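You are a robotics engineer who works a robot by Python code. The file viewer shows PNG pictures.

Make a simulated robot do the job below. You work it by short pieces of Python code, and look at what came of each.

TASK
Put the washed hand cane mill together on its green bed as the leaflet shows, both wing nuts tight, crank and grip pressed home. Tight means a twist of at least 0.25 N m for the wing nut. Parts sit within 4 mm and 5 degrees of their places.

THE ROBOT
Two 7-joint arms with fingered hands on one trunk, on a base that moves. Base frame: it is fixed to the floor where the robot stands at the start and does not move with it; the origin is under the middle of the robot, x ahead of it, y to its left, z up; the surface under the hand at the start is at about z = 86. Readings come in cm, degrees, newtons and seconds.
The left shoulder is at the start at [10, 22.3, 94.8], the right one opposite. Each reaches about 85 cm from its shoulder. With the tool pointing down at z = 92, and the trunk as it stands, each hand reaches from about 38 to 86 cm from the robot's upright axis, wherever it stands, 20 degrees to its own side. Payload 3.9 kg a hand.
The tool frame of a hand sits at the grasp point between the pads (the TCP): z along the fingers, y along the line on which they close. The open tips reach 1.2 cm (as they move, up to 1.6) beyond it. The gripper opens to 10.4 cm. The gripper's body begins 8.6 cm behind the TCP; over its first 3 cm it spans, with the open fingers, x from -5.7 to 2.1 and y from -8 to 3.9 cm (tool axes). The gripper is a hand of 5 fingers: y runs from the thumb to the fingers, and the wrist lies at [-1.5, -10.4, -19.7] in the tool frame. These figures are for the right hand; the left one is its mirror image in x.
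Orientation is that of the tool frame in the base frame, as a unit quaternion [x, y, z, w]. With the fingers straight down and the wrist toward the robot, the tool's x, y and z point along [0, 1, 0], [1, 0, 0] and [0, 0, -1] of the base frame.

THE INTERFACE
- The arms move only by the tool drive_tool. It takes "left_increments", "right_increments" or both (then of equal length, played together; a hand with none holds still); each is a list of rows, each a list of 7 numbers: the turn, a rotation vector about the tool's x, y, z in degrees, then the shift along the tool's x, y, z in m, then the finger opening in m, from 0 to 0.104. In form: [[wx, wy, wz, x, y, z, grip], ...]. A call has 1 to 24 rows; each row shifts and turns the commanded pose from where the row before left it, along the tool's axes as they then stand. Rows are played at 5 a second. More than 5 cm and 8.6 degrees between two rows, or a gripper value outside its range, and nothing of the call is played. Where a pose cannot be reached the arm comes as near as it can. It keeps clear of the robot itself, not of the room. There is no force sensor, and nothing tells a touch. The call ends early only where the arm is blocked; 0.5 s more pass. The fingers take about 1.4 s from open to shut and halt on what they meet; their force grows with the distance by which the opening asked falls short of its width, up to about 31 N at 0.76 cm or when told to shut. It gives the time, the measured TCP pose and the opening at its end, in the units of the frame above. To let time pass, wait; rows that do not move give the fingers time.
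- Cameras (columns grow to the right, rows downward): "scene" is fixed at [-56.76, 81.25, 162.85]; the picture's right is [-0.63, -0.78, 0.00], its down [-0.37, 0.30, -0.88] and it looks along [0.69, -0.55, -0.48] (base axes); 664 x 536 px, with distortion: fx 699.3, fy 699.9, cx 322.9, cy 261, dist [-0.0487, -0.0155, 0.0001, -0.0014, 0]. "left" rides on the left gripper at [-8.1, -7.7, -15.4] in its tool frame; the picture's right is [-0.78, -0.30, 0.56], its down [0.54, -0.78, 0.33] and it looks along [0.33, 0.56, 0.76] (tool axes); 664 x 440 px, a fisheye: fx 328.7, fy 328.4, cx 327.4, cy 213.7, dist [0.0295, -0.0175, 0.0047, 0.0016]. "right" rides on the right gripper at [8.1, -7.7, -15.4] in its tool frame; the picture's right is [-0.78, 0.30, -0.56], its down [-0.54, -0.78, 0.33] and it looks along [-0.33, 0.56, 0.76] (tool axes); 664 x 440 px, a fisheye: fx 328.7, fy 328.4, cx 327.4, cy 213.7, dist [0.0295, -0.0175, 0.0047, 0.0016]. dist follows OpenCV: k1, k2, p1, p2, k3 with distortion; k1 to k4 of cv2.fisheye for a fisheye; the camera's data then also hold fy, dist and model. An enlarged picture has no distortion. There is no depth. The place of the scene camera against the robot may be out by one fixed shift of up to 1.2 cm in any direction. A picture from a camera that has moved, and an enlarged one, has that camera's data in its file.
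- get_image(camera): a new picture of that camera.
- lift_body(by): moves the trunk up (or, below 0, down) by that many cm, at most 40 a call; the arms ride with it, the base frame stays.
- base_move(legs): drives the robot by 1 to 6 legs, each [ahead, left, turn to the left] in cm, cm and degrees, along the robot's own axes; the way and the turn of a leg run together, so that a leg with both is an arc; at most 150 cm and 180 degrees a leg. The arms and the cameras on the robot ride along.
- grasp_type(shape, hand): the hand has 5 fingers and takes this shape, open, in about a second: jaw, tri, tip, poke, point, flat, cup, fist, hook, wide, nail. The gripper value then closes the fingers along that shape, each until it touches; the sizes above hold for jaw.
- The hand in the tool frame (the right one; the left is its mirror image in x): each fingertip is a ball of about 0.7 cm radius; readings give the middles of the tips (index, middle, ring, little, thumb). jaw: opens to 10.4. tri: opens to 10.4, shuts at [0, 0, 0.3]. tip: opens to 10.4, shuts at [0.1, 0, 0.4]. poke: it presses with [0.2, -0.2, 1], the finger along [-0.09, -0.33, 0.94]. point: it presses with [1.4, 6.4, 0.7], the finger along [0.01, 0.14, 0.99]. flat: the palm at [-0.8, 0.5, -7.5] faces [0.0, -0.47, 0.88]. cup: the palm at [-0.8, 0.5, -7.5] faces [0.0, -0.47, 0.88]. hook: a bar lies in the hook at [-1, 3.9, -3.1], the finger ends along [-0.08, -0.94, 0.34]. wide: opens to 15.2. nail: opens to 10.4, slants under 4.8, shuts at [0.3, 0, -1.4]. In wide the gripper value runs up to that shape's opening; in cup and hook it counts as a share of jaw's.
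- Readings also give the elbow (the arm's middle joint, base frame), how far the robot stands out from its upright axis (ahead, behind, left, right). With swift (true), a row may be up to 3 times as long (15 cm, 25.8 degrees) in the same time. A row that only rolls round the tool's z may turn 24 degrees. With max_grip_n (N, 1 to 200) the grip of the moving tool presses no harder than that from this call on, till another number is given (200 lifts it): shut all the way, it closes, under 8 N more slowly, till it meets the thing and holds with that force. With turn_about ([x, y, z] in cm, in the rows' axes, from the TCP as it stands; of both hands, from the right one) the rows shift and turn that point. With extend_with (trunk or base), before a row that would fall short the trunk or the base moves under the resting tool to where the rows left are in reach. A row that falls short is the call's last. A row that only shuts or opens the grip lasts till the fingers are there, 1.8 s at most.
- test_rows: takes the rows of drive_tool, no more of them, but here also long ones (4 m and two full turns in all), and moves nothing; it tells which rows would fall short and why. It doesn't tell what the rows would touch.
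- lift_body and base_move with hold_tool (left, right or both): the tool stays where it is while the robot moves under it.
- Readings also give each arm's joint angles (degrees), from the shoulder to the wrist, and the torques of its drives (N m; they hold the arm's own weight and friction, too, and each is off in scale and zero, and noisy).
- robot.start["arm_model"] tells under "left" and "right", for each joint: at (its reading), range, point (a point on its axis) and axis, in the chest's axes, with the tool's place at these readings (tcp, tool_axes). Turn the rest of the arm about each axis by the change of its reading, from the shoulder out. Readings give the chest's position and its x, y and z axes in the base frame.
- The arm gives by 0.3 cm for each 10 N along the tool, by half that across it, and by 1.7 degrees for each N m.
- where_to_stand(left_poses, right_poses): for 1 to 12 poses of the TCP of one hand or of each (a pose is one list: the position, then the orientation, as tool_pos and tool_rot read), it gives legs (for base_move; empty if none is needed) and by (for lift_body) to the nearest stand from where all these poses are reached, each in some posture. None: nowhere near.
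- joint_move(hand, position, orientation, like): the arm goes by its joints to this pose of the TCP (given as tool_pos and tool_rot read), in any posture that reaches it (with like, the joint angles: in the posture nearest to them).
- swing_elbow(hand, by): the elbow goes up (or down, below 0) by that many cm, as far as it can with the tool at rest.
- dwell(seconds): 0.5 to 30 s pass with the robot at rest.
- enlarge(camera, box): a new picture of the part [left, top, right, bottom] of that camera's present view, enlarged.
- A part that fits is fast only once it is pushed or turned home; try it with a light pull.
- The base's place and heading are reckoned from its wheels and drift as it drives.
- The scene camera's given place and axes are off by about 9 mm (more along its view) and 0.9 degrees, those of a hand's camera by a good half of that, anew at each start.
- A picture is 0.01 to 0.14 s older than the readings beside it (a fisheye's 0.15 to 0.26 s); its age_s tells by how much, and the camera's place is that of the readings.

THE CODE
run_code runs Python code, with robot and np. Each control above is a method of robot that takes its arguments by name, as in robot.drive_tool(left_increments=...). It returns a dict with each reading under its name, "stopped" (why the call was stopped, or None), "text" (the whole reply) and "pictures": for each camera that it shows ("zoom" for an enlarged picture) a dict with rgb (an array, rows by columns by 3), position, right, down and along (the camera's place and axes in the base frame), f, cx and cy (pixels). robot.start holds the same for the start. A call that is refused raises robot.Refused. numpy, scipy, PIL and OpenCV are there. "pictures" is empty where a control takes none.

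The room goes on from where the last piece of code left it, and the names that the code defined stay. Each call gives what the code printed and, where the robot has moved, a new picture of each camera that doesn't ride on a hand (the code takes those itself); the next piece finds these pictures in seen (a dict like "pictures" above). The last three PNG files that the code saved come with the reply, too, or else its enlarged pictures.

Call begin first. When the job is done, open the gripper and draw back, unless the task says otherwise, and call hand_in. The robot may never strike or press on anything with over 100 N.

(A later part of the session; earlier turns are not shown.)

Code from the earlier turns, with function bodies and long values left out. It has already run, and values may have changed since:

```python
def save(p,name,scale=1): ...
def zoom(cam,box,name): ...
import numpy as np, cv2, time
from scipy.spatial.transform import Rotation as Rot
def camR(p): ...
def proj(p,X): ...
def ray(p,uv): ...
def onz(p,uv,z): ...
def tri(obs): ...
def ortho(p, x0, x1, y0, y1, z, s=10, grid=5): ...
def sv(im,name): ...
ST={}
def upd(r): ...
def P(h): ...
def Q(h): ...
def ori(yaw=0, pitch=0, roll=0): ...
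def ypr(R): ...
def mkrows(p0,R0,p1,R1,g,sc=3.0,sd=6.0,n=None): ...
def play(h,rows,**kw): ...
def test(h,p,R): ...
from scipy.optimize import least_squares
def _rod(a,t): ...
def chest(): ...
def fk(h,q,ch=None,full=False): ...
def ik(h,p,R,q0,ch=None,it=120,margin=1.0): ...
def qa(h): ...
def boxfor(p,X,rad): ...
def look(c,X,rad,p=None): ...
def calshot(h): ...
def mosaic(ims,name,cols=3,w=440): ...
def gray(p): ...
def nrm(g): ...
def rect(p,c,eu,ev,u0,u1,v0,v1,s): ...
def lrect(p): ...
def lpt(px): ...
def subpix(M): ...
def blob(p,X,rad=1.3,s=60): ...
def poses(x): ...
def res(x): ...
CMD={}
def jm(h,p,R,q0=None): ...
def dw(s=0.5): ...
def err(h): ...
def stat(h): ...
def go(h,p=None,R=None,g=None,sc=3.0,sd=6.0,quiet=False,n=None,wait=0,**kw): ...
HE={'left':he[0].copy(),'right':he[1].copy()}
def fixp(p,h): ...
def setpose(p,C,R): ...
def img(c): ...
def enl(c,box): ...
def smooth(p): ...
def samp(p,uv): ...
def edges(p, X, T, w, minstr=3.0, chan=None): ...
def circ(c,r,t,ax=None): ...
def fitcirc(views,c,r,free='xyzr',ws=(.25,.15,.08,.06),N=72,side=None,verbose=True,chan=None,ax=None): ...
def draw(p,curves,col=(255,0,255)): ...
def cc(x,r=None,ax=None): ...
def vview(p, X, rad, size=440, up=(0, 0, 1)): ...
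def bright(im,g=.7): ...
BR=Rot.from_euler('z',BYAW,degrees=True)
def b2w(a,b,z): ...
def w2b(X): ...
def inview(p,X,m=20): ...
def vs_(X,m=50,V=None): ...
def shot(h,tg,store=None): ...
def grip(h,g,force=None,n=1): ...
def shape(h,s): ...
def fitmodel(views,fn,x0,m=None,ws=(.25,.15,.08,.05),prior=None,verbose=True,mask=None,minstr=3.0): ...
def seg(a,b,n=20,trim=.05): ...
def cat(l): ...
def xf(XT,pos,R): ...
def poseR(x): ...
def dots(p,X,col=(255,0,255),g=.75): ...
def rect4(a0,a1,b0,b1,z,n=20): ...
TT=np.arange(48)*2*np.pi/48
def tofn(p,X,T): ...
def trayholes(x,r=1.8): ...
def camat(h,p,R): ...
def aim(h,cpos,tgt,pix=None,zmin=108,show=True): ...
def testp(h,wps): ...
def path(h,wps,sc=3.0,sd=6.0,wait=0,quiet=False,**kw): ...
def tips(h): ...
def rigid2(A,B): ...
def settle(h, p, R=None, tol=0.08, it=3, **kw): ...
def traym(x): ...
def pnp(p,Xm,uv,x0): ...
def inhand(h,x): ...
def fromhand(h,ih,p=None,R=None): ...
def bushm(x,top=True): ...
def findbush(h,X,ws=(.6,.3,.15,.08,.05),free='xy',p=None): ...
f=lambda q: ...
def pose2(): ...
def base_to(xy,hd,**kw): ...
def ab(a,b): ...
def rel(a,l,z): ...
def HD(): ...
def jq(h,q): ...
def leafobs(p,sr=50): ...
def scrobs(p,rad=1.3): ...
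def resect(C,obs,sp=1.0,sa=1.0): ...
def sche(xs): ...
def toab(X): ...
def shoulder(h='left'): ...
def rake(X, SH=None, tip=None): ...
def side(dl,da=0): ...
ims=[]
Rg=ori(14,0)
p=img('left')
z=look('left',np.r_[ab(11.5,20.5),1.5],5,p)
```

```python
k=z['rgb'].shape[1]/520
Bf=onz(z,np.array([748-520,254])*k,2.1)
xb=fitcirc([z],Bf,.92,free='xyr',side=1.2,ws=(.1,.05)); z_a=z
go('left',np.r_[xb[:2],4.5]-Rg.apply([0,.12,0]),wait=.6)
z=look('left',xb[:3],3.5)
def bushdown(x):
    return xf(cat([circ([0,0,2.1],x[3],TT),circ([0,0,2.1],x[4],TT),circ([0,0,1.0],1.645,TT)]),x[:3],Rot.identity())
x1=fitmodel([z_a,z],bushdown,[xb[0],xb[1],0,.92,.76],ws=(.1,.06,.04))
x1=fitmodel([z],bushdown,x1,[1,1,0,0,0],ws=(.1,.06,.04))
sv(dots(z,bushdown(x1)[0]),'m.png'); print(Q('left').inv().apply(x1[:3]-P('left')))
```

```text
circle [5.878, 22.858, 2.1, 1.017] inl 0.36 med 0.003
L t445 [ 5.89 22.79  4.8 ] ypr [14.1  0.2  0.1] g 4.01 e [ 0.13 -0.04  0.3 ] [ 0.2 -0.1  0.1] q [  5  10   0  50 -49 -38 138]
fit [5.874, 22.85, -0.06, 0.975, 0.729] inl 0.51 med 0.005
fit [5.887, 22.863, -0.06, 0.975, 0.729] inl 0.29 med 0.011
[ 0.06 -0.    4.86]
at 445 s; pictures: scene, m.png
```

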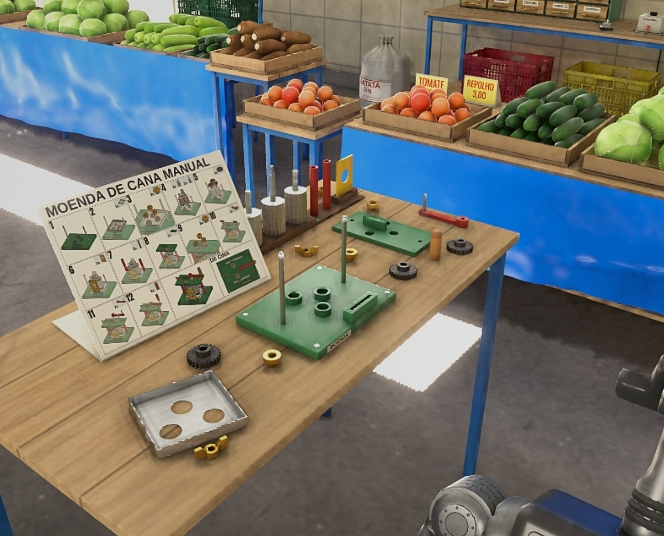

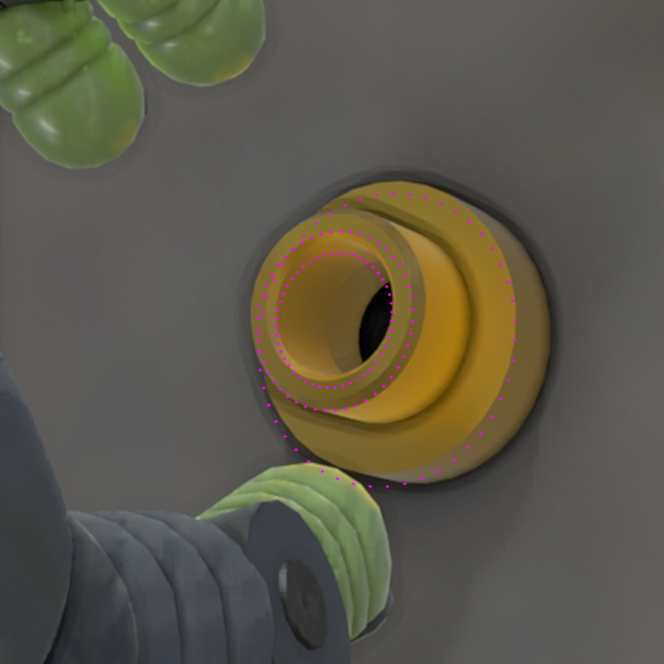

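```python
xb=fitcirc([z],x1[:3]+[0,0,1.06]+Rg.apply([0,.13,0]),1.645,free='xy',ws=(.08,.05)); print(Q('left').inv().apply(xb[:3]-P('left')))
go('left',CMD['left'][0]+[0,0,2.2-P('left')[2]],sc=.8,wait=.5)
za=look('left',P('left'),3.5)
grip('left',.012,force=4); dw(); print(ST['left_grip_width'],np.array(ST['left_fingertips'])[[0,1,4]].tolist())
zb=look('left',P('left'),3.5)
mosaic([bright(za['rgb']),bright(zb['rgb'])],'m.png',2,500)
```

```text
circle [6.006, 22.804, 1.0, 1.645] inl 0.78 med 0.002
[-0.02  0.1   3.8 ]
L t447 [ 6.1  22.84  1.92] ypr [14.1  0.2  0.1] g 4.01 e [0.34 0.01 0.02] [ 0.2 -0.1  0.1] q [ 13  10  -2  33 -59 -33 150]
2.17 [[-0.88, 1.55, 0.28], [0.82, 1.72, 0.45], [-0.13, -1.82, 0.19]]
at 448 s; pictures: scene, m.png
```

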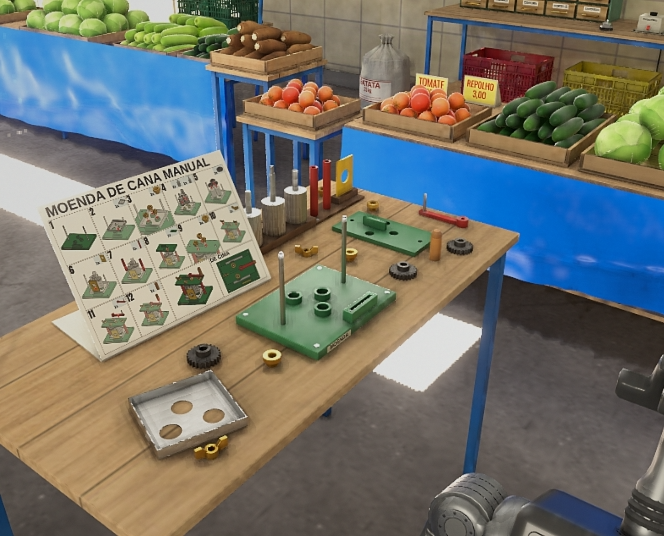

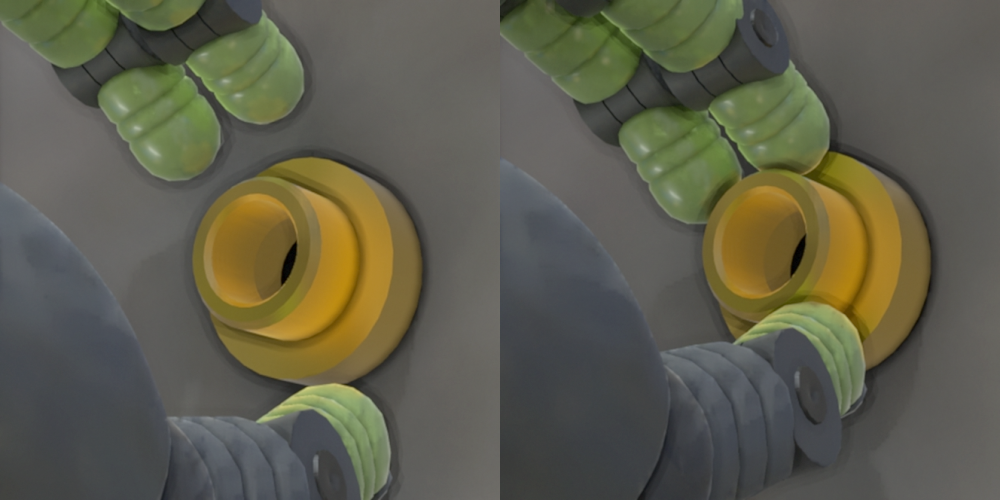

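```python
grip('left',.012,force=9); dw(); print(ST['left_grip_width'],np.array(ST['left_fingertips'])[[0,1,4]].tolist())
go('left',CMD['left'][0]+[0,0,2],sc=.6,wait=.5); za=look('left',P('left'),3.5)
dw(4); zb=look('left',P('left'),3.5); print(ST['left_grip_width'],np.array(ST['left_fingertips'])[[0,1,4]].tolist())
mosaic([bright(za['rgb']),bright(zb['rgb'])],'m.png',2,400)
```

```text
1.89 [[-0.78, 1.45, 0.35], [0.95, 1.72, 0.41], [0.08, -1.69, 0.2]]
L t451 [ 5.9  22.76  3.96] ypr [14.1  0.2  0.1] g 1.76 e [ 0.14 -0.07  0.06] [ 0.2 -0.1  0.1] q [  7  10   0  46 -52 -36 140]
1.77 [[-0.87, 1.44, 0.33], [0.85, 1.41, 0.37], [-0.15, -1.62, 0.21]]
at 455 s; pictures: scene, m.png
```

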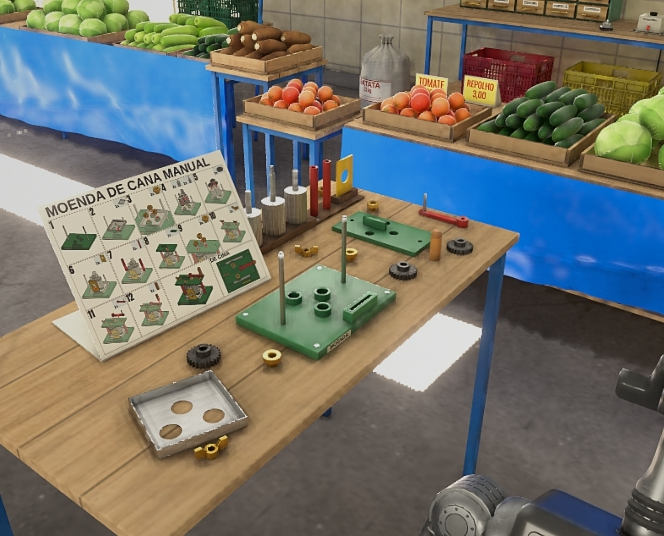

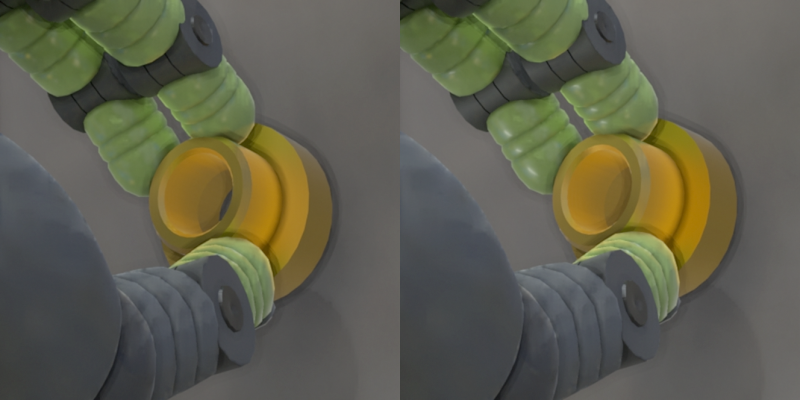

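```python
ims=[]
for i in range(4):
    dw(4); ims.append(bright(look('left',P('left'),3.5)['rgb'])); print(ST['left_grip_width'],np.array(ST['left_fingertips'])[[0,1,4]].tolist())
mosaic(ims,'m.png',4,350)
```

```text
1.73 [[-0.87, 1.44, 0.33], [0.88, 1.52, 0.41], [0.02, -1.61, 0.25]]
1.5 [[-0.79, 1.43, 0.35], [0.95, 1.41, 0.47], [0.04, -1.63, 0.26]]
1.53 [[-0.79, 1.43, 0.35], [0.95, 1.41, 0.47], [0.07, -1.65, 0.3]]
1.6 [[-0.79, 1.43, 0.35], [0.95, 1.41, 0.47], [0.0, -1.6, 0.35]]
at 471 s; pictures: scene, m.png
```

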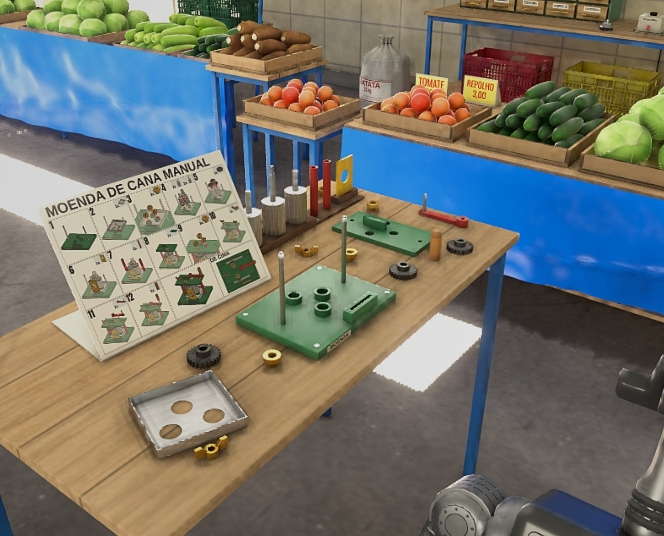

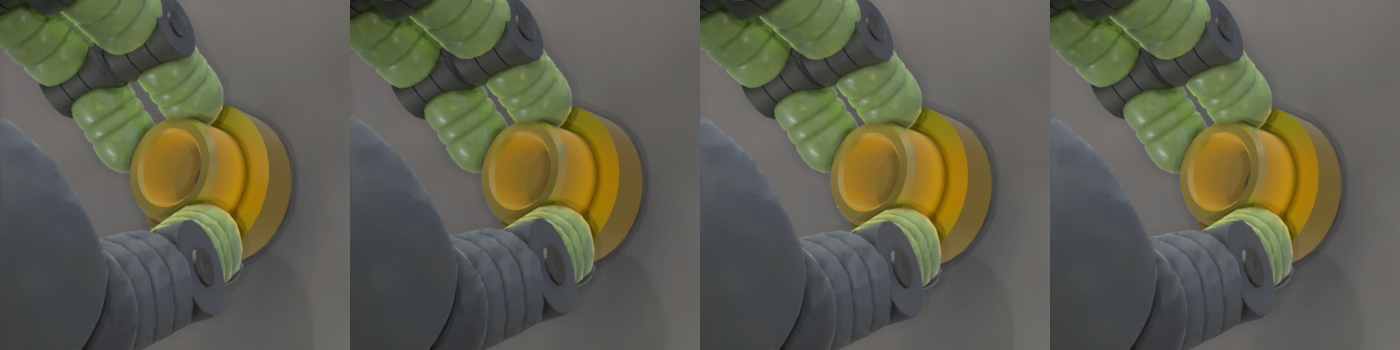

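```python
def sync():
    for hh in ('left','right'): CMD[hh]=(P(hh),Q(hh))
path('left',[(np.r_[ab(6,10),20],ori(5,0)),(np.r_[ab(0,-8),36],ori(-25,5)),(np.r_[ab(-5,-20),48],ori(-60,15))],sc=2.5,sd=5); print(toab(ST['left_elbow']))
r=upd(robot.lift_body(by=29.3)); sync(); stat('left'); stat('right'); print(ST['chest position'],ST['trunk travel left (down, up)'])
dw(); sv(bright(img('left')['rgb']),'m.png')
```

```text
L t478 [ -0.04 -20.81  48.18] ypr [-60.1  14.8   0.3] g 1.56 e [-0.05 -0.19  0.18] [ 0.3 -0.2 -0. ] q [ 30  33 -19 128  -6 -78  48]
[ 8.12 18.56 54.9 ]
L t482 [ -0.07 -20.65  77.28] ypr [-60.1  14.8   0.2] g 1.66 e [0. 0. 0.] [0. 0. 0.] q [ 16  14 -12  95  -9 -61  32]
R t482 [-48.4  -25.75 110.42] ypr [-90.9  18.4  71.8] g 5.9 e [0. 0. 0.] [0. 0. 0.] q [ 53  81 -60 120 142   4   4]
[-39.45, 28.98, 117.72] [-29.3, 9.8]
at 483 s; pictures: scene, m.png
```

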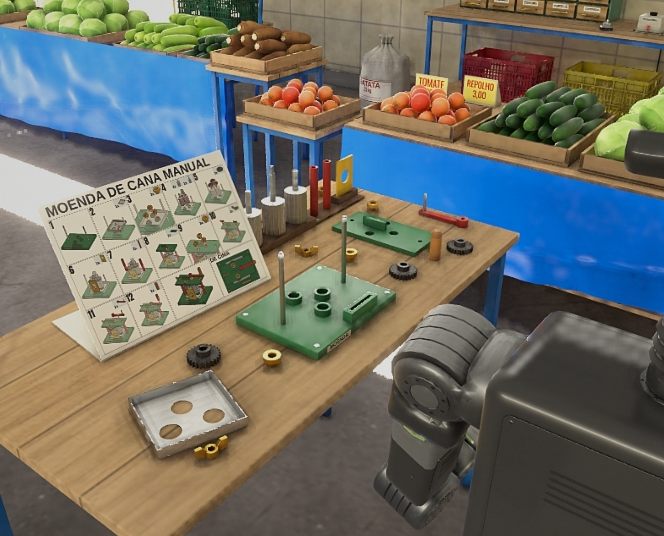

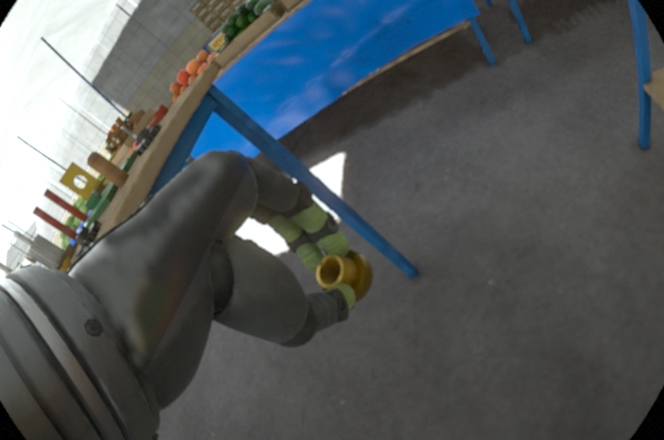

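```python
hd=HD()
path('left',[(rel(50,22,95),ori(hd-10,15,-20)),(rel(45,14,112),ori(hd-25,10,-35))],sc=2.5,sd=5); print(ST['left_elbow'])
path('right',[(rel(45,-18,116),ori(hd+25,10,35))],sc=2.5,sd=5); print(ST['right_elbow'],ST['stands out'])
r=upd(robot.base_move(legs=[[0.,0.,float(14-hd)]])); sync()
r=base_to(ab(-4,14),14); dw(); stat('left'); stat('right')
mosaic([bright(img('left')['rgb']),bright(img('right')['rgb'])],'m.png',2,600)
```

```text
L t487 [-15.08 -13.1  111.97] ypr [-101.1    9.9  -35. ] g 1.43 e [-0.03  0.23 -0.03] [ 0.1 -0.   0.1] q [ 49  26  -4 114  74 -99  30]
[2.43, 11.49, 98.52]
R t490 [-46.23 -20.86 116.1 ] ypr [-50.9  10.3  34.9] g 5.9 e [-0.1  0.1  0.1] [-0.3 -0.1  0.3] q [114  70 -94 108 123 -49  17]
[-86.31, 0.7, 122.37] [52.1, 37.2, 43.0, 59.4]
base [-7.12 12.22 14.3 ] [52.1, 37.2, 43.0, 59.4]
L t498 [ 33.01  35.82 111.95] ypr [-10.8  10.1 -34.9] g 1.31 e [ 0.02 -0.01 -0.02] [0. 0. 0.] q [ 49  25  -3 114  73 -99  30]
R t498 [ 40.86   4.77 116.06] ypr [39.4 10.4 35.2] g 5.9 e [0.02 0.   0.  ] [0. 0. 0.] q [114  70 -94 108 123 -48  17]
at 498 s; pictures: scene, m.png
```

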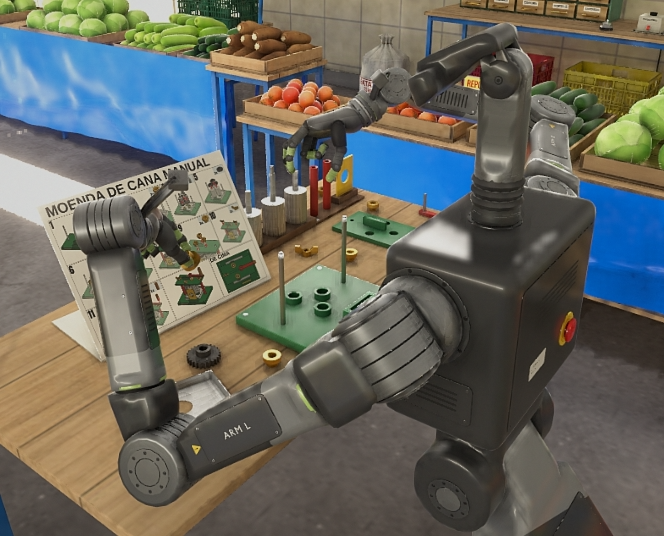

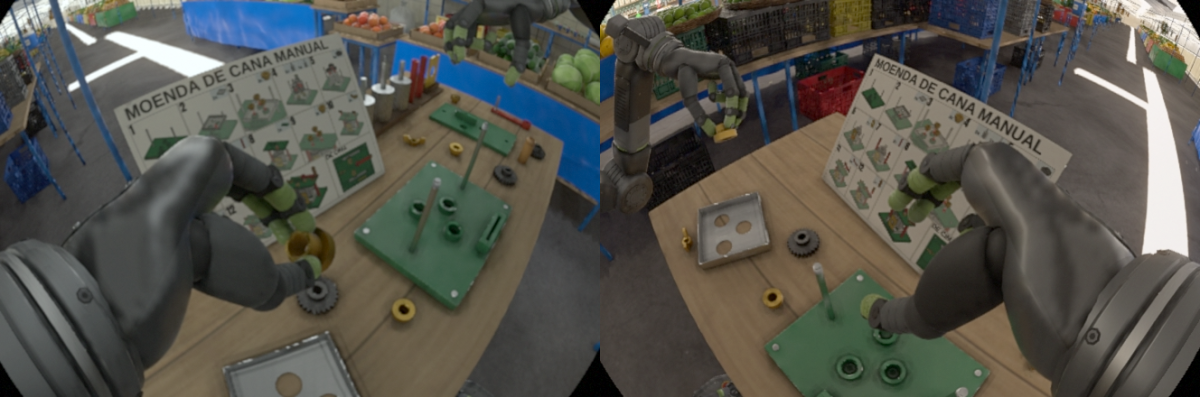

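```python
print(np.array(ST['left_fingertips'])[[0,1,4]].tolist(), ST['left_elbow'])
za=look('left',P('left'),3.5); zb=look('right',P('left'),4); zs=look('scene',P('left'),4)
mosaic([bright(za['rgb']),bright(vview(zb,P('left'),3.5)['rgb']),bright(zs['rgb'])],'m.png',3,480)
```

```text
[[-0.86, 1.25, 0.39], [0.83, 1.37, 0.46], [-0.01, -1.63, 0.25]] [7.71, 53.08, 98.62]
at 498 s; pictures: m.png
```

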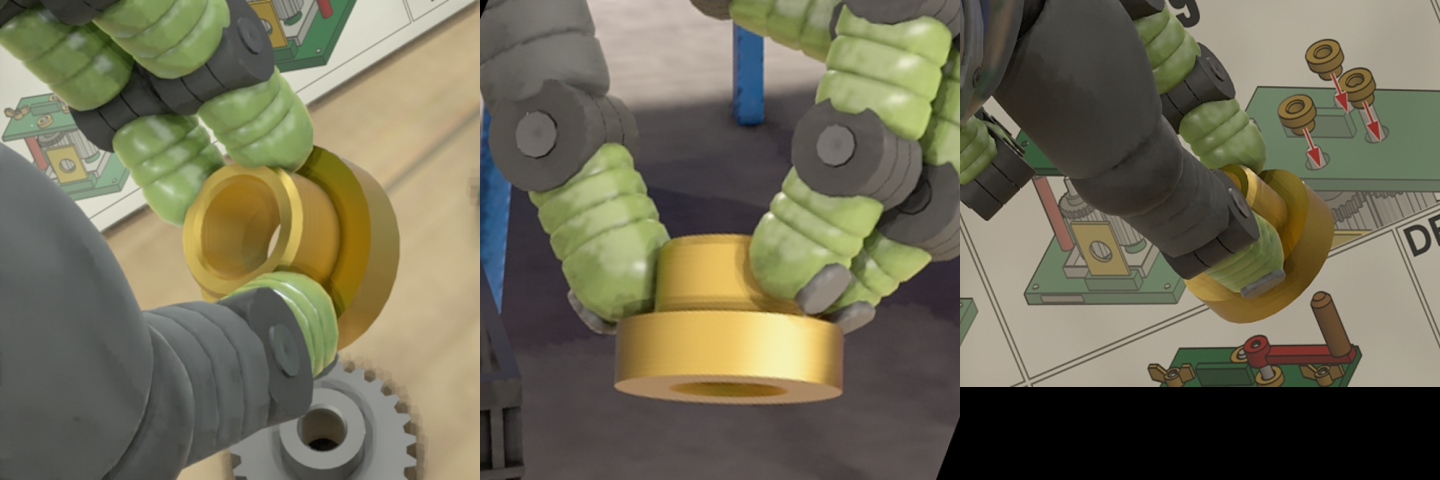

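```python
lib8='''
ODO=[Rot.identity(),np.zeros(3)]; RAW={}
def _conv():
    Rz,t=ODO
    for k,v in RAW.items():
        if k.endswith('_tool_pos') or k.endswith('_elbow') or k=='chest position': ST[k]=Rz.apply(v)+t
        elif k.endswith('_tool_rot'): ST[k]=(Rz*Rot.from_quat(v)).as_quat()
        elif k=='chest axes': ST[k]=Rz.apply(np.array(v))
        elif k=='robot x, y, heading': ST[k]=np.r_[(Rz.apply([v[0],v[1],0])+t)[:2],v[2]+Rz.as_rotvec(degrees=True)[2]]
        else: ST[k]=v
def upd(r):
    for k,v in r.items():
        if k not in('pictures','text'): RAW[k]=v
    _conv()
    if r.get('stopped'): print('STOPPED:',r['stopped'])
    return r
def fixp(p,h):
    if h not in HE or p.get('fixed'): return p
    q=dict(p); R=camR(p); C=np.asarray(p['position'])+R.T@HE[h][:3]; R=Rot.from_rotvec(HE[h][3:]).as_matrix()@R
    if h!='scene': C=ODO[0].apply(C)+ODO[1]; R=ODO[0].apply(R)
    q['position']=C; q['right'],q['down'],q['along']=R; q['fixed']=True; q['h']=h; return q
def rawjm(h,p,R,q):
    Ri=ODO[0].inv()
    r=upd(robot.joint_move(hand=h,position=[float(a) for a in Ri.apply(np.asarray(p)-ODO[1])],orientation=[float(a) for a in (Ri*R).as_quat()],like=[float(a) for a in q])); CMD[h]=(np.array(p,float),R); stat(h); return r
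def jm(h,p,R,q0=None):
    return rawjm(h,p,R,ik(h,p,R,qa(h) if q0 is None else q0)[0])
def reg_obs(h):
    p=img(h); ob=[]
    for X,r in (([58,35,98],13),([61,15,98],13)):
        if inview(p,X,10):
            z=look(h,X,r,p)
            if z is not None: ob+=[(z['position'],a,b) for a,b in leafobs(z,70)]
    return ob
def register(hands=('left','right')):
    ob=sum([reg_obs(h) for h in hands],[]); print('n',len(ob))
    C=np.array([o[0] for o in ob]); X=np.array([o[1] for o in ob]); r=np.array([o[2] for o in ob]); c0=np.array([39,4,0.])
    def f(x):
        Rz=Rot.from_euler('z',x[2],degrees=True); v=X-(Rz.apply(C-c0)+c0+[x[0],x[1],0]); v/=np.linalg.norm(v,axis=1,keepdims=True)
        return (v-Rz.apply(r)).ravel()/1e-3
    s=least_squares(f,np.zeros(3),loss='soft_l1'); print('register',s.x,'mrad',np.median(np.linalg.norm(f(s.x).reshape(-1,3),axis=1)))
    applyreg(s.x)
def applyreg(x,c0=np.array([39,4,0.])):
    Rz=Rot.from_euler('z',x[2],degrees=True); t=c0-Rz.apply(c0)+[x[0],x[1],0]
    ODO[1]=Rz.apply(ODO[1])+t; ODO[0]=Rz*ODO[0]; _conv()
    for h in CMD: CMD[h]=(Rz.apply(CMD[h][0])+t,Rz*CMD[h][1])
'''
open('lib8.py','w').write(lib8); _old=dict(ST); exec(lib8); RAW.update(_old); _conv()
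register()
A_=BR.apply([1,0,0]); B_=BR.apply([0,1,0]); Z_=np.array([0,0,1.])
def axes(y,z): y=np.asarray(y,float); z=np.asarray(z,float); return Rot.from_matrix(np.array([np.cross(y,z),y,z]).T)
HP=np.r_[ab(36,27),114]
RL=axes(A_,-B_); th=np.radians(70); RR=axes(A_*np.cos(th)-Z_*np.sin(th),B_)
print(testp('left',[(HP,RL)]),ik('left',HP,RL,qa('left')))
print(testp('right',[(HP-B_*12,RR),(HP-B_*2,RR)]),ik('right',HP-B_*2,RR,qa('right')))
```

```text
n 58
register [-0.51 -0.12 -0.32] mrad 0.30498081766343854
every row is in reach (array([ 14.1 ,  31.2 ,   8.09, 129.54,  85.17, -55.67,  64.77]), 3.20791342778372e-14, 14.45868779362769, array([-7.73, 52.69, 90.85]))
every row is in reach (array([ 131.24,   23.75, -124.14,  115.87,  127.31,   -7.55,  145.78]), 3.11121935966308e-14, 22.859506714369573, array([ 26.19, -14.65, 136.18]))
at 498 s; pictures: scene, 992_zoom.png, 994_zoom.png, 995_zoom.png
```

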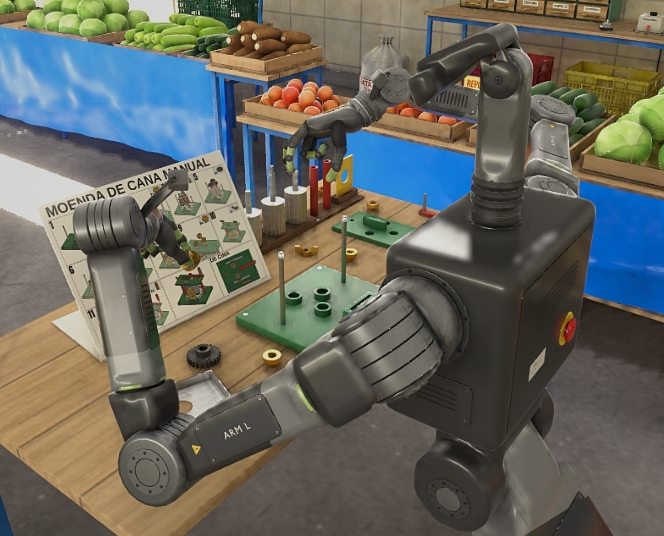

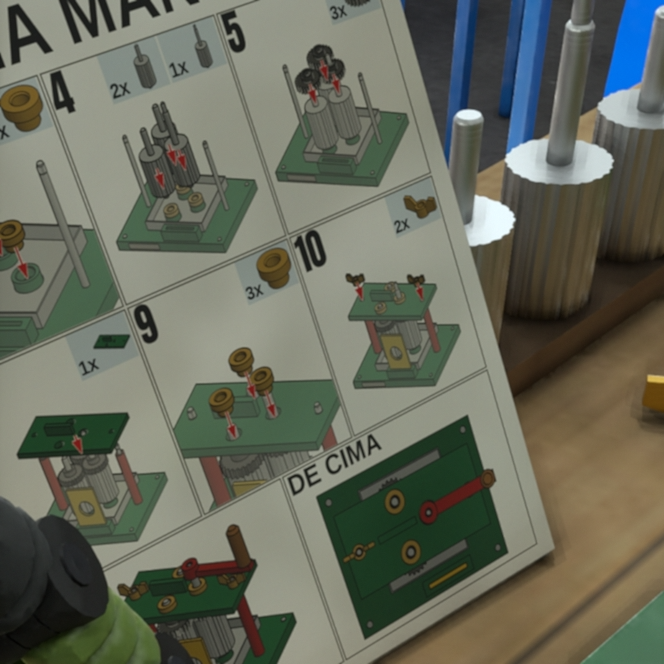

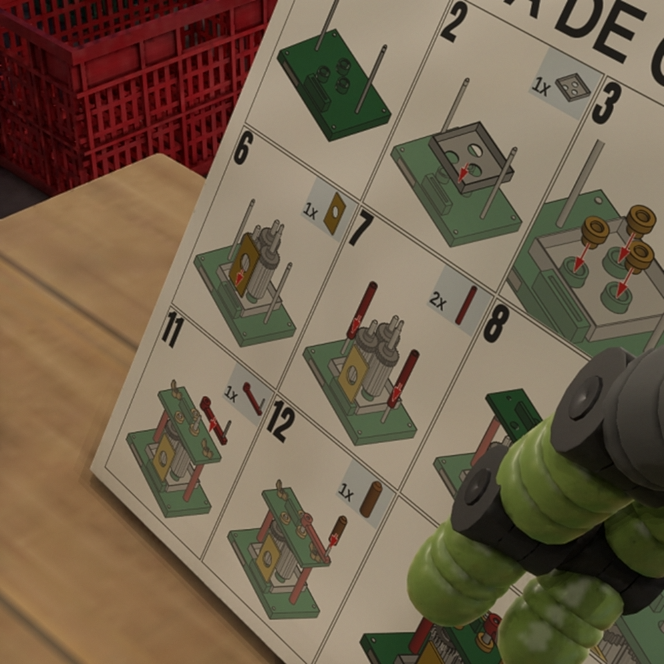

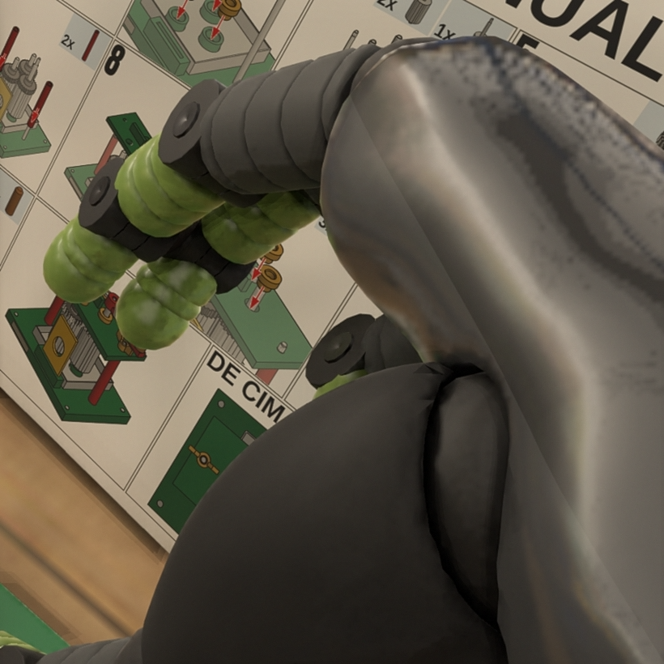

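```python
def nop(): sv(np.zeros((8,8,3)),'n.png')
grip('right',.05,force=200)
path('right',[(HP-B_*14+Z_*2,RR)],sc=2.5,sd=6); print(ST['right_elbow'])
path('left',[(HP,RL)],sc=2,sd=4); print(ST['left_elbow'])
path('right',[(HP-B_*7,RR)],sc=2,wait=.6)
Xf=P('left')+Q('left').apply([0,0,1.9])
zr=look('right',Xf,4); zl=look('left',Xf,4)
def bushface(x):
    R=RL*Rot.from_euler('xy',x[3:5],degrees=True)
    return xf(cat([circ([0,0,0],1.645,TT),circ([0,0,0],.87,TT[::2])]),x[:3],R)
x0=np.r_[Xf,0,0]
mosaic([dots(zr,bushface(x0)[0]),dots(zl,bushface(x0)[0])],'m.png',2,600)
```

```text
R t504 [ 31.94  21.32 115.87] ypr [ 13.7 -69.8  89.5] g 4.9 e [ 0.17 -0.03 -0.13] [-0.1 -0.2  0.1] q [ 124   51 -113  121  127  -29  133]
[ 24.3  -28.01 128.7 ]
L t508 [ 28.26  35.14 114.  ] ypr [ 13.9  -0.2 -90. ] g 1.18 e [-0.1  0.2  0. ] [-0.   0.2 -0.1] q [ 19  12  18 130  79 -77  62]
[-1.99 44.18 87.78]
R t510 [ 30.17  28.1  113.81] ypr [ 13.8 -69.8  89.4] g 4.9 e [ 0.11 -0.05 -0.19] [-0.2 -0.2  0.3] q [ 127   36 -120  120  121  -15  145]
at 510 s; pictures: scene, m.png
```

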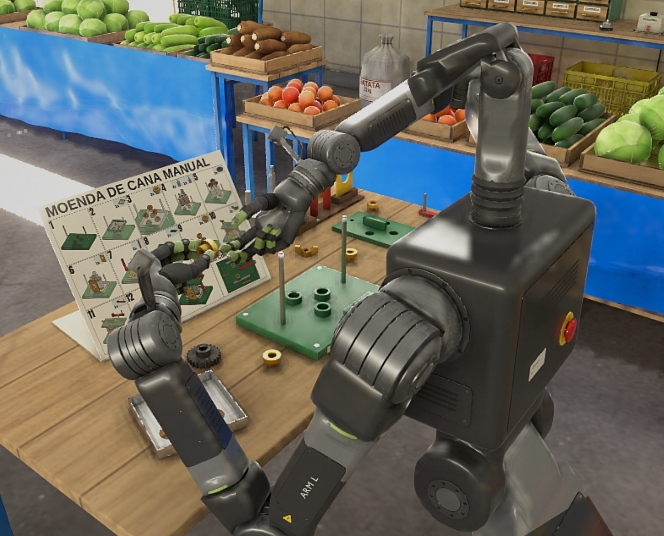

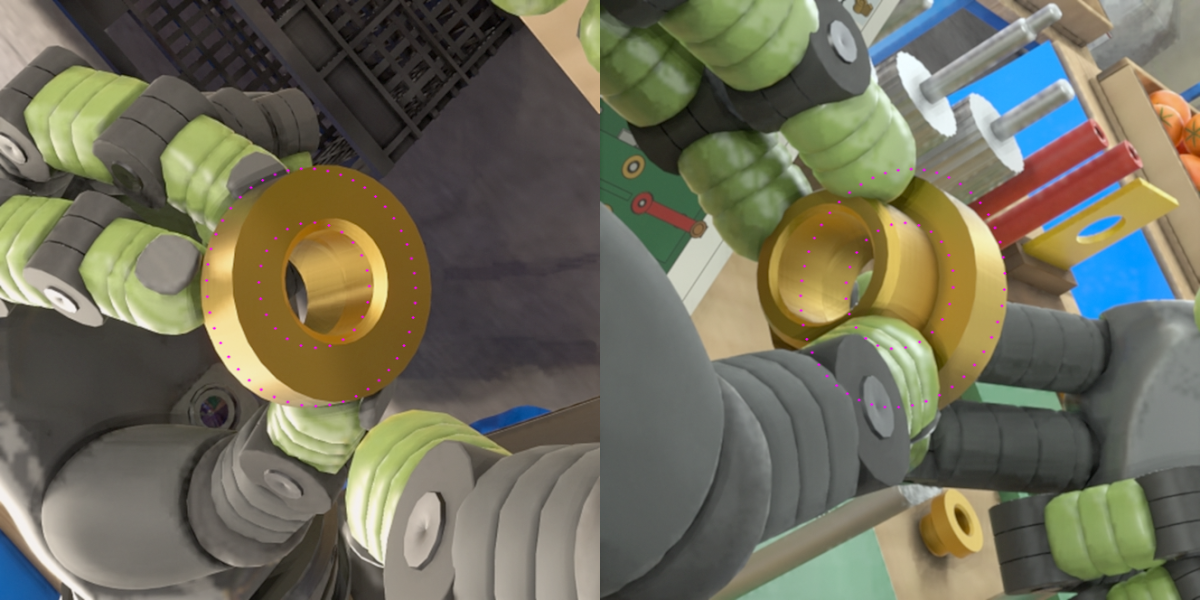

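```python
k=664/600
def onplane(p,uv,X0,n):
    r=ray(p,np.asarray(uv,float)); return p['position']+r*(((X0-p['position'])@n)/(r@n))[...,None]
def bush3(x,R0):
    R=R0*Rot.from_euler('xy',x[3:5],degrees=True)
    return xf(cat([circ([0,0,0],1.645,TT),circ([0,0,0],.87,TT),circ([0,0,-1.0],1.645,TT),circ([0,0,-2.1],.975,TT),circ([0,0,-2.1],.81,TT)]),x[:3],R)
# hand-picked rim points
pr_face=np.array([[233,280],[335,167],[431,290],[330,403],[262,200],[400,372],[258,362],[403,205]])*k
pl_end=np.array([[172,263],[235,205],[287,255],[228,322]])*k
def fres(x):
    R=RL*Rot.from_euler('xy',x[3:5],degrees=True); n=R.apply([0,0,1])
    a=np.linalg.norm(onplane(zr,pr_face,x[:3],n)-x[:3],axis=1)-1.645
    c=x[:3]-2.1*n; b=np.linalg.norm(onplane(zl,pl_end,c,n)-c,axis=1)-.975
    return np.r_[a,b,x[3:5]/200]
s=least_squares(fres,np.r_[Xf,0,0]); print(s.x,np.round(s.fun,2))
def msk(p,x,X,T):
    m=np.zeros(len(X),bool)
    if p is zr: m[:96]=True
    else: m[144:]=True
    return m
xb=fitmodel([zr,zl],lambda x:bush3(x,RL),s.x,ws=(.08,.05,.04),mask=msk)
print(Q('left').inv().apply(xb[:3]-P('left')))
mosaic([dots(zr,bush3(xb,RL)[0]),dots(zl,bush3(xb,RL)[0])],'m.png',2,600)
```

```text
[ 28.68  32.93 113.88   5.24   0.78] [-0.   -0.02 -0.04 -0.05 -0.01 -0.06 -0.02 -0.04 -0.08 -0.24 -0.03 -0.14  0.03  0.  ]
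fit [28.648, 33.092, 113.786, 2.679, 3.26] inl 0.32 med 0.006
[ 0.17 -0.13  2.12]
at 510 s; pictures: m.png
```

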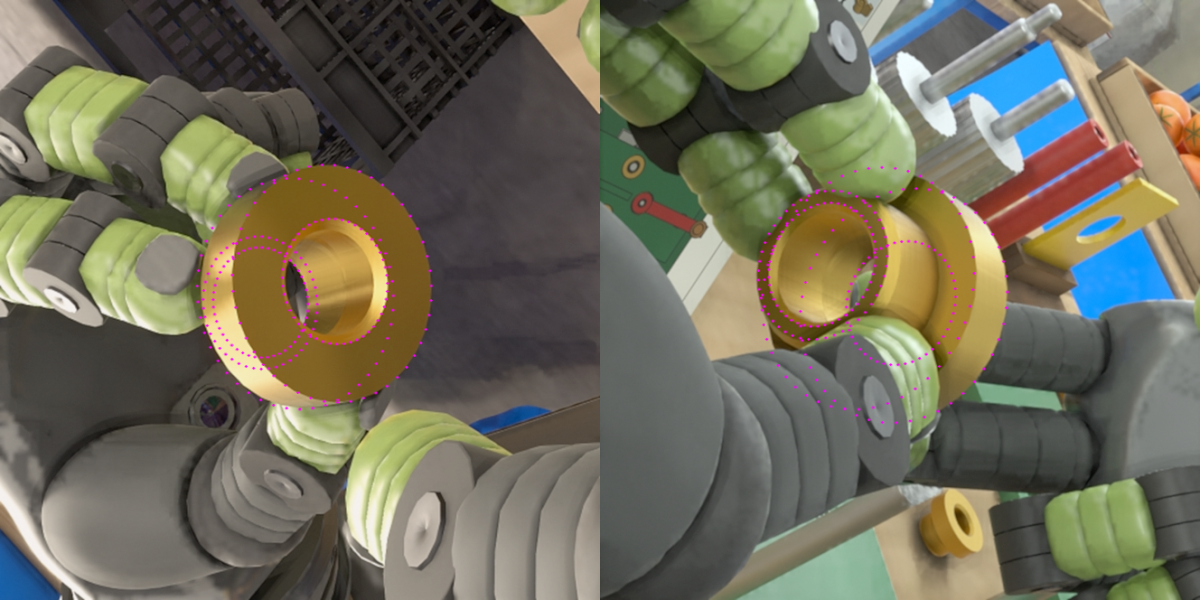

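```python
Rb=RL*Rot.from_euler('xy',xb[3:5],degrees=True); n=Rb.apply([0,0,1])
yv=A_*np.cos(np.radians(80))-Z_*np.sin(np.radians(80)); yv-=n*(yv@n); yv/=np.linalg.norm(yv)
RR2=axes(yv,-n); pg=xb[:3]-n*.12-yv*.05
path('right',[(pg+n*3,RR2)],sc=1.5,sd=4,wait=.5)
print(testp('right',[(pg,RR2)]))
go('right',pg,RR2,sc=.7,wait=.5); settle('right',pg,it=2); stat('right'); stat('left')
zr=look('right',Xf,4); zl=look('left',Xf,4)
xb2=fitmodel([zr],lambda x:bush3(x,RL),xb,[1,1,1,0,0],ws=(.25,.12,.06,.04),mask=msk,prior=[.1]*5)
print(Q('right').inv().apply(xb2[:3]-P('right')))
mosaic([dots(zr,bush3(xb2,RL)[0][:96]),bright(zl['rgb'])],'m.png',2,600)
```

```text
R t512 [ 29.26  30.27 113.39] ypr [ 27.7 -79.5 106.4] g 4.9 e [ 0.06 -0.   -0.28] [-0.3 -0.2  0.1] q [ 124   33 -117  118  126  -15  150]
every row is in reach
R t514 [ 28.56  33.1  113.95] ypr [ 27.7 -79.6 106.7] g 4.9 e [-0.06 -0.1   0.11] [-0.3 -0.1 -0.1] q [ 125   27 -118  116  126  -12  153]
R t516 [ 28.67  33.34 113.77] ypr [ 28.  -79.6 106.8] g 4.9 e [-0.05  0.09 -0.11] [-0.3  0.   0.1] q [ 125   27 -118  115  126  -12  153]
L t516 [ 28.32  35.24 113.82] ypr [ 13.8  -0.3 -90. ] g 1.37 e [-0.04  0.3  -0.18] [-0.   0.3 -0.2] q [ 18  12  18 130  79 -77  62]
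fit [28.661, 33.051, 113.588, 2.679, 3.26] inl 0.38 med 0.006
[-0.1   0.15 -0.29]
at 516 s; pictures: scene, m.png
```

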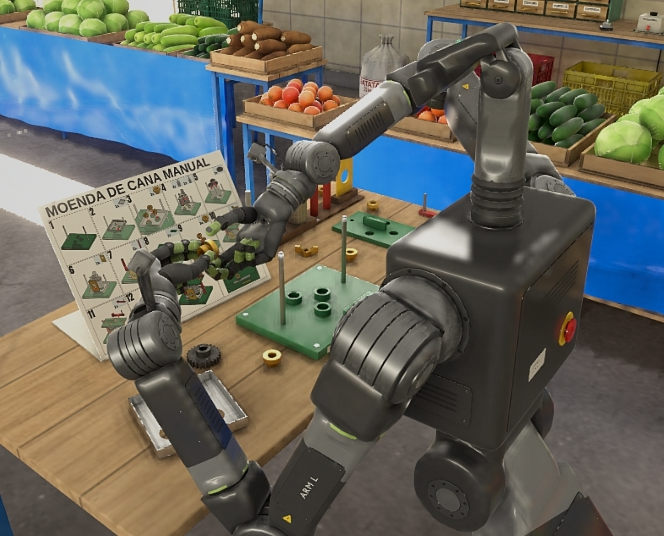

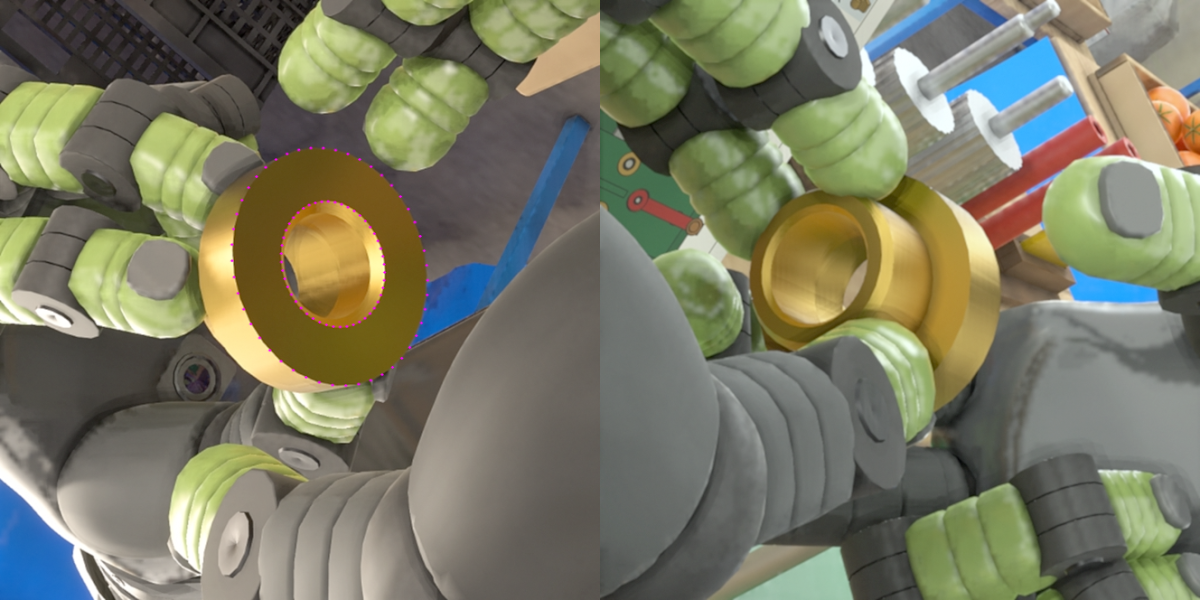

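```python
go('right',CMD['right'][0]+RR2.apply([-.1,.05,-.12]),wait=.5)
grip('right',.022,force=4); dw(); grip('right',.022,force=8); dw(); print(ST['right_grip_width'],np.array(ST['right_fingertips'])[[0,1,4]].tolist())
zr=look('right',Xf,4); zl=look('left',Xf,4); zs=look('scene',Xf,4)
mosaic([bright(zr['rgb']),bright(zl['rgb']),bright(zs['rgb'])],'m.png',3,480)
```

```text
R t517 [ 28.63  33.23 113.79] ypr [ 27.6 -79.4 106.2] g 4.9 e [-0.03  0.11 -0.02] [-0.3 -0.2  0.2] q [ 125   27 -118  116  126  -12  153]
2.83 [[0.78, 2.13, 0.41], [-0.94, 2.02, 0.2], [0.02, -2.08, 0.25]]
at 520 s; pictures: scene, m.png
```

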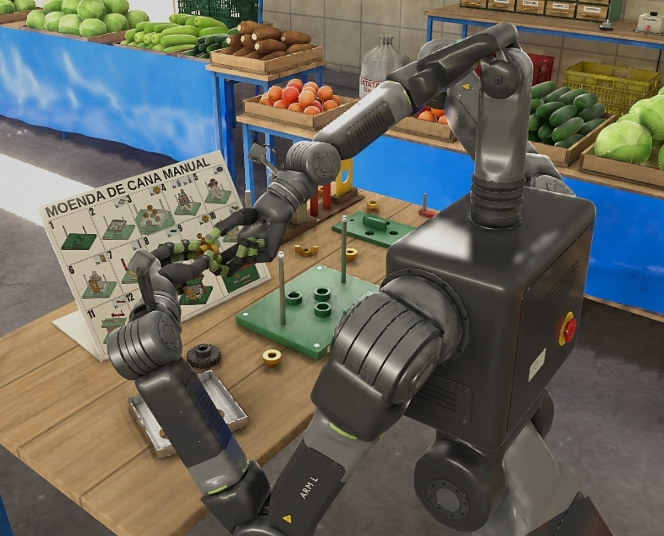

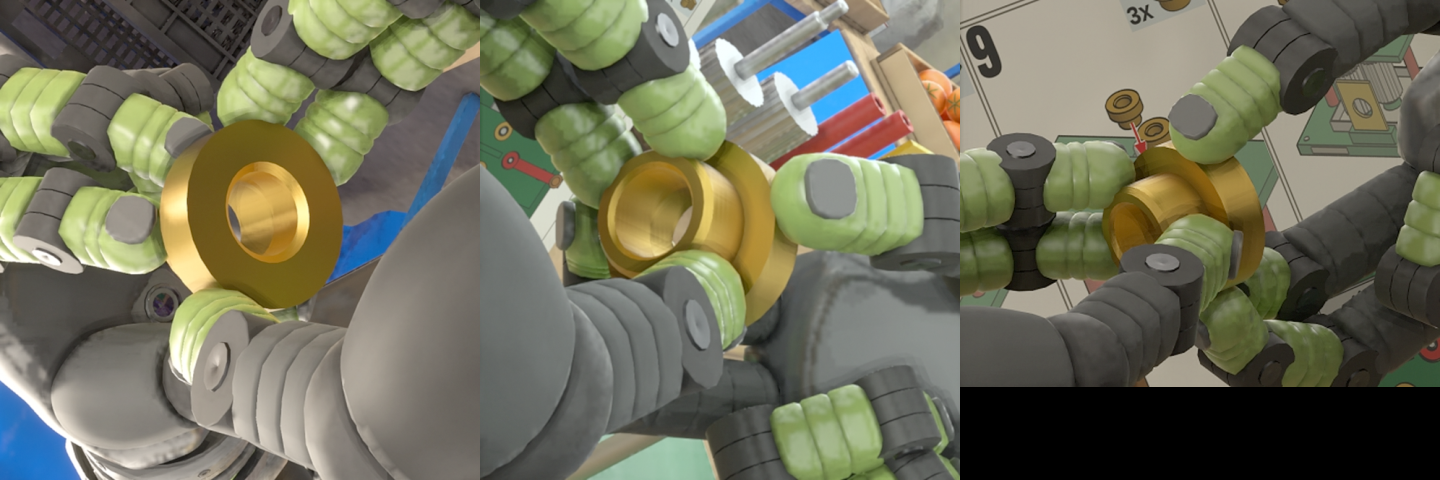

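```python
grip('left',.045); dw()
go('left',CMD['left'][0]+B_*4,sc=1.5,quiet=True); print(ST['right_grip_width'])
z0=look('right',P('right'),3.5)
path('left',[(np.r_[ab(36,42),114],ori(0,0,-45))]); 
path('right',[(np.r_[ab(38,12),114],ori(40,-20,40)),(np.r_[ab(40,-10),113],ori(40))],sc=2,sd=4,wait=.6)
z=look('right',P('right'),3.5); print(ST['right_grip_width'],np.array(ST['right_fingertips'])[[0,1,4]].tolist())
xb=fitmodel([z],bushm,[*(P('right')+[0,0,.15]),0,0,0],[1,1,1,0,1,1],ws=(.25,.15,.08,.05),prior=[.3,.3,.15,1,10,10]); print(inhand('right',xb)[0])
mosaic([bright(z0['rgb']),dots(z,bushm(xb)[0])],'m.png',2,500)
```

```text
2.68
L t526 [ 24.45  49.51 114.19] ypr [ -0.2  -0.2 -45.1] g 4.48 e [-0.27  0.03  0.19] [-0.1  0.2 -0.2] q [ 40  51  10 108  98 -97  36]
R t536 [ 41.28   0.21 113.04] ypr [40.1  0.2 -0.3] g 2.77 e [0.05 0.19 0.04] [-0.  -0.4  0.1] q [116  65 -92 115  92 -71  27]
2.77 [[0.93, 2.07, 0.3], [-0.87, 1.97, 0.5], [0.1, -2.13, 0.3]]
fit [41.236, 0.203, 113.127, 0.0, 0.877, 0.999] inl 0.88 med 0.004
[ 0.02 -0.04 -0.09]
at 536 s; pictures: scene, m.png
```

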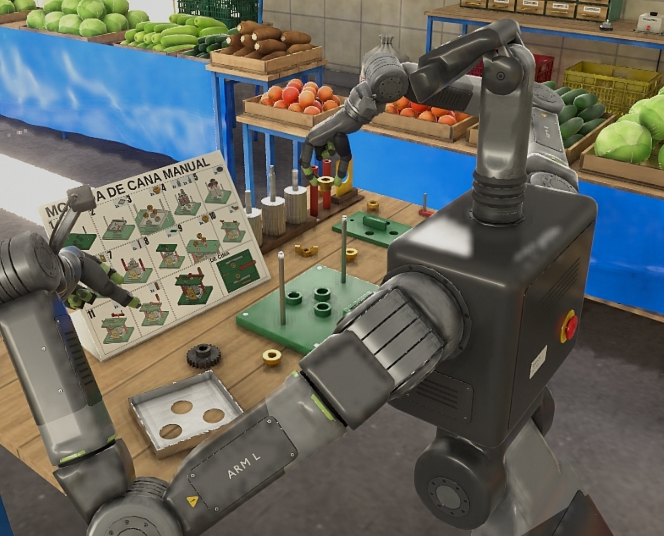

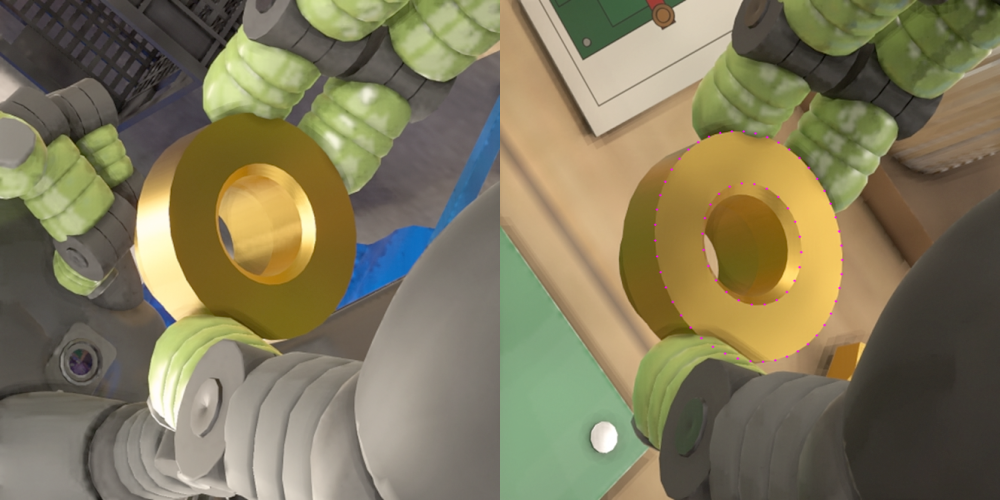

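```python
pt=np.r_[ab(40.5,-24),0]
path('right',[(pt+[0,0,112],ori(40)),(pt+[0,0,92],ori(40))],wait=.5)
p=img('right')
go('right',pt+[0,0,88.6],sc=1,wait=.5)
go('right',CMD['right'][0]+[0,0,88.0-P('right')[2]],sc=.3,wait=.5)
grip('right',.045); dw()
go('right',CMD['right'][0]+[0,0,6],sc=1.5,wait=.6)
BS,z=findbush('right',pt+[0,0,88.1])
path('right',[(pt+[0,0,112],ori(40))])
mosaic([bright(p['rgb']),draw(z,[cc(np.r_[BS,1.645])])],'m.png',2,450)
```

```text
R t540 [ 45.14 -13.4   91.94] ypr [40.1  0.2 -0.3] g 2.81 e [ 0.03  0.04 -0.06] [-0.  -0.4  0.1] q [ 88  82 -99 107  86 -41   0]
R t542 [ 45.43 -13.3   88.57] ypr [40.1  0.2 -0.3] g 2.81 e [ 0.32  0.14 -0.03] [-0.  -0.4  0.1] q [ 84  80 -98 105  84 -38   0]
R t543 [ 45.43 -13.25  87.94] ypr [40.1  0.2 -0.3] g 2.81 e [ 0.32  0.19 -0.09] [-0.  -0.4  0.1] q [ 83  80 -98 105  83 -37   0]
R t547 [ 45.41 -13.39  93.96] ypr [40.1  0.2 -0.3] g 4.44 e [ 0.3   0.05 -0.07] [-0.  -0.4  0.1] q [ 88  82 -93 108  87 -46  -1]
circle [45.348, -13.182, 88.1, 1.645] inl 0.43 med 0.002
R t549 [ 44.92 -13.17 111.83] ypr [40.1  0.2 -0.3] g 4.44 e [-0.2   0.27 -0.17] [-0.  -0.4  0.1] q [102  78 -77 104  97 -74   1]
at 549 s; pictures: scene, m.png
```

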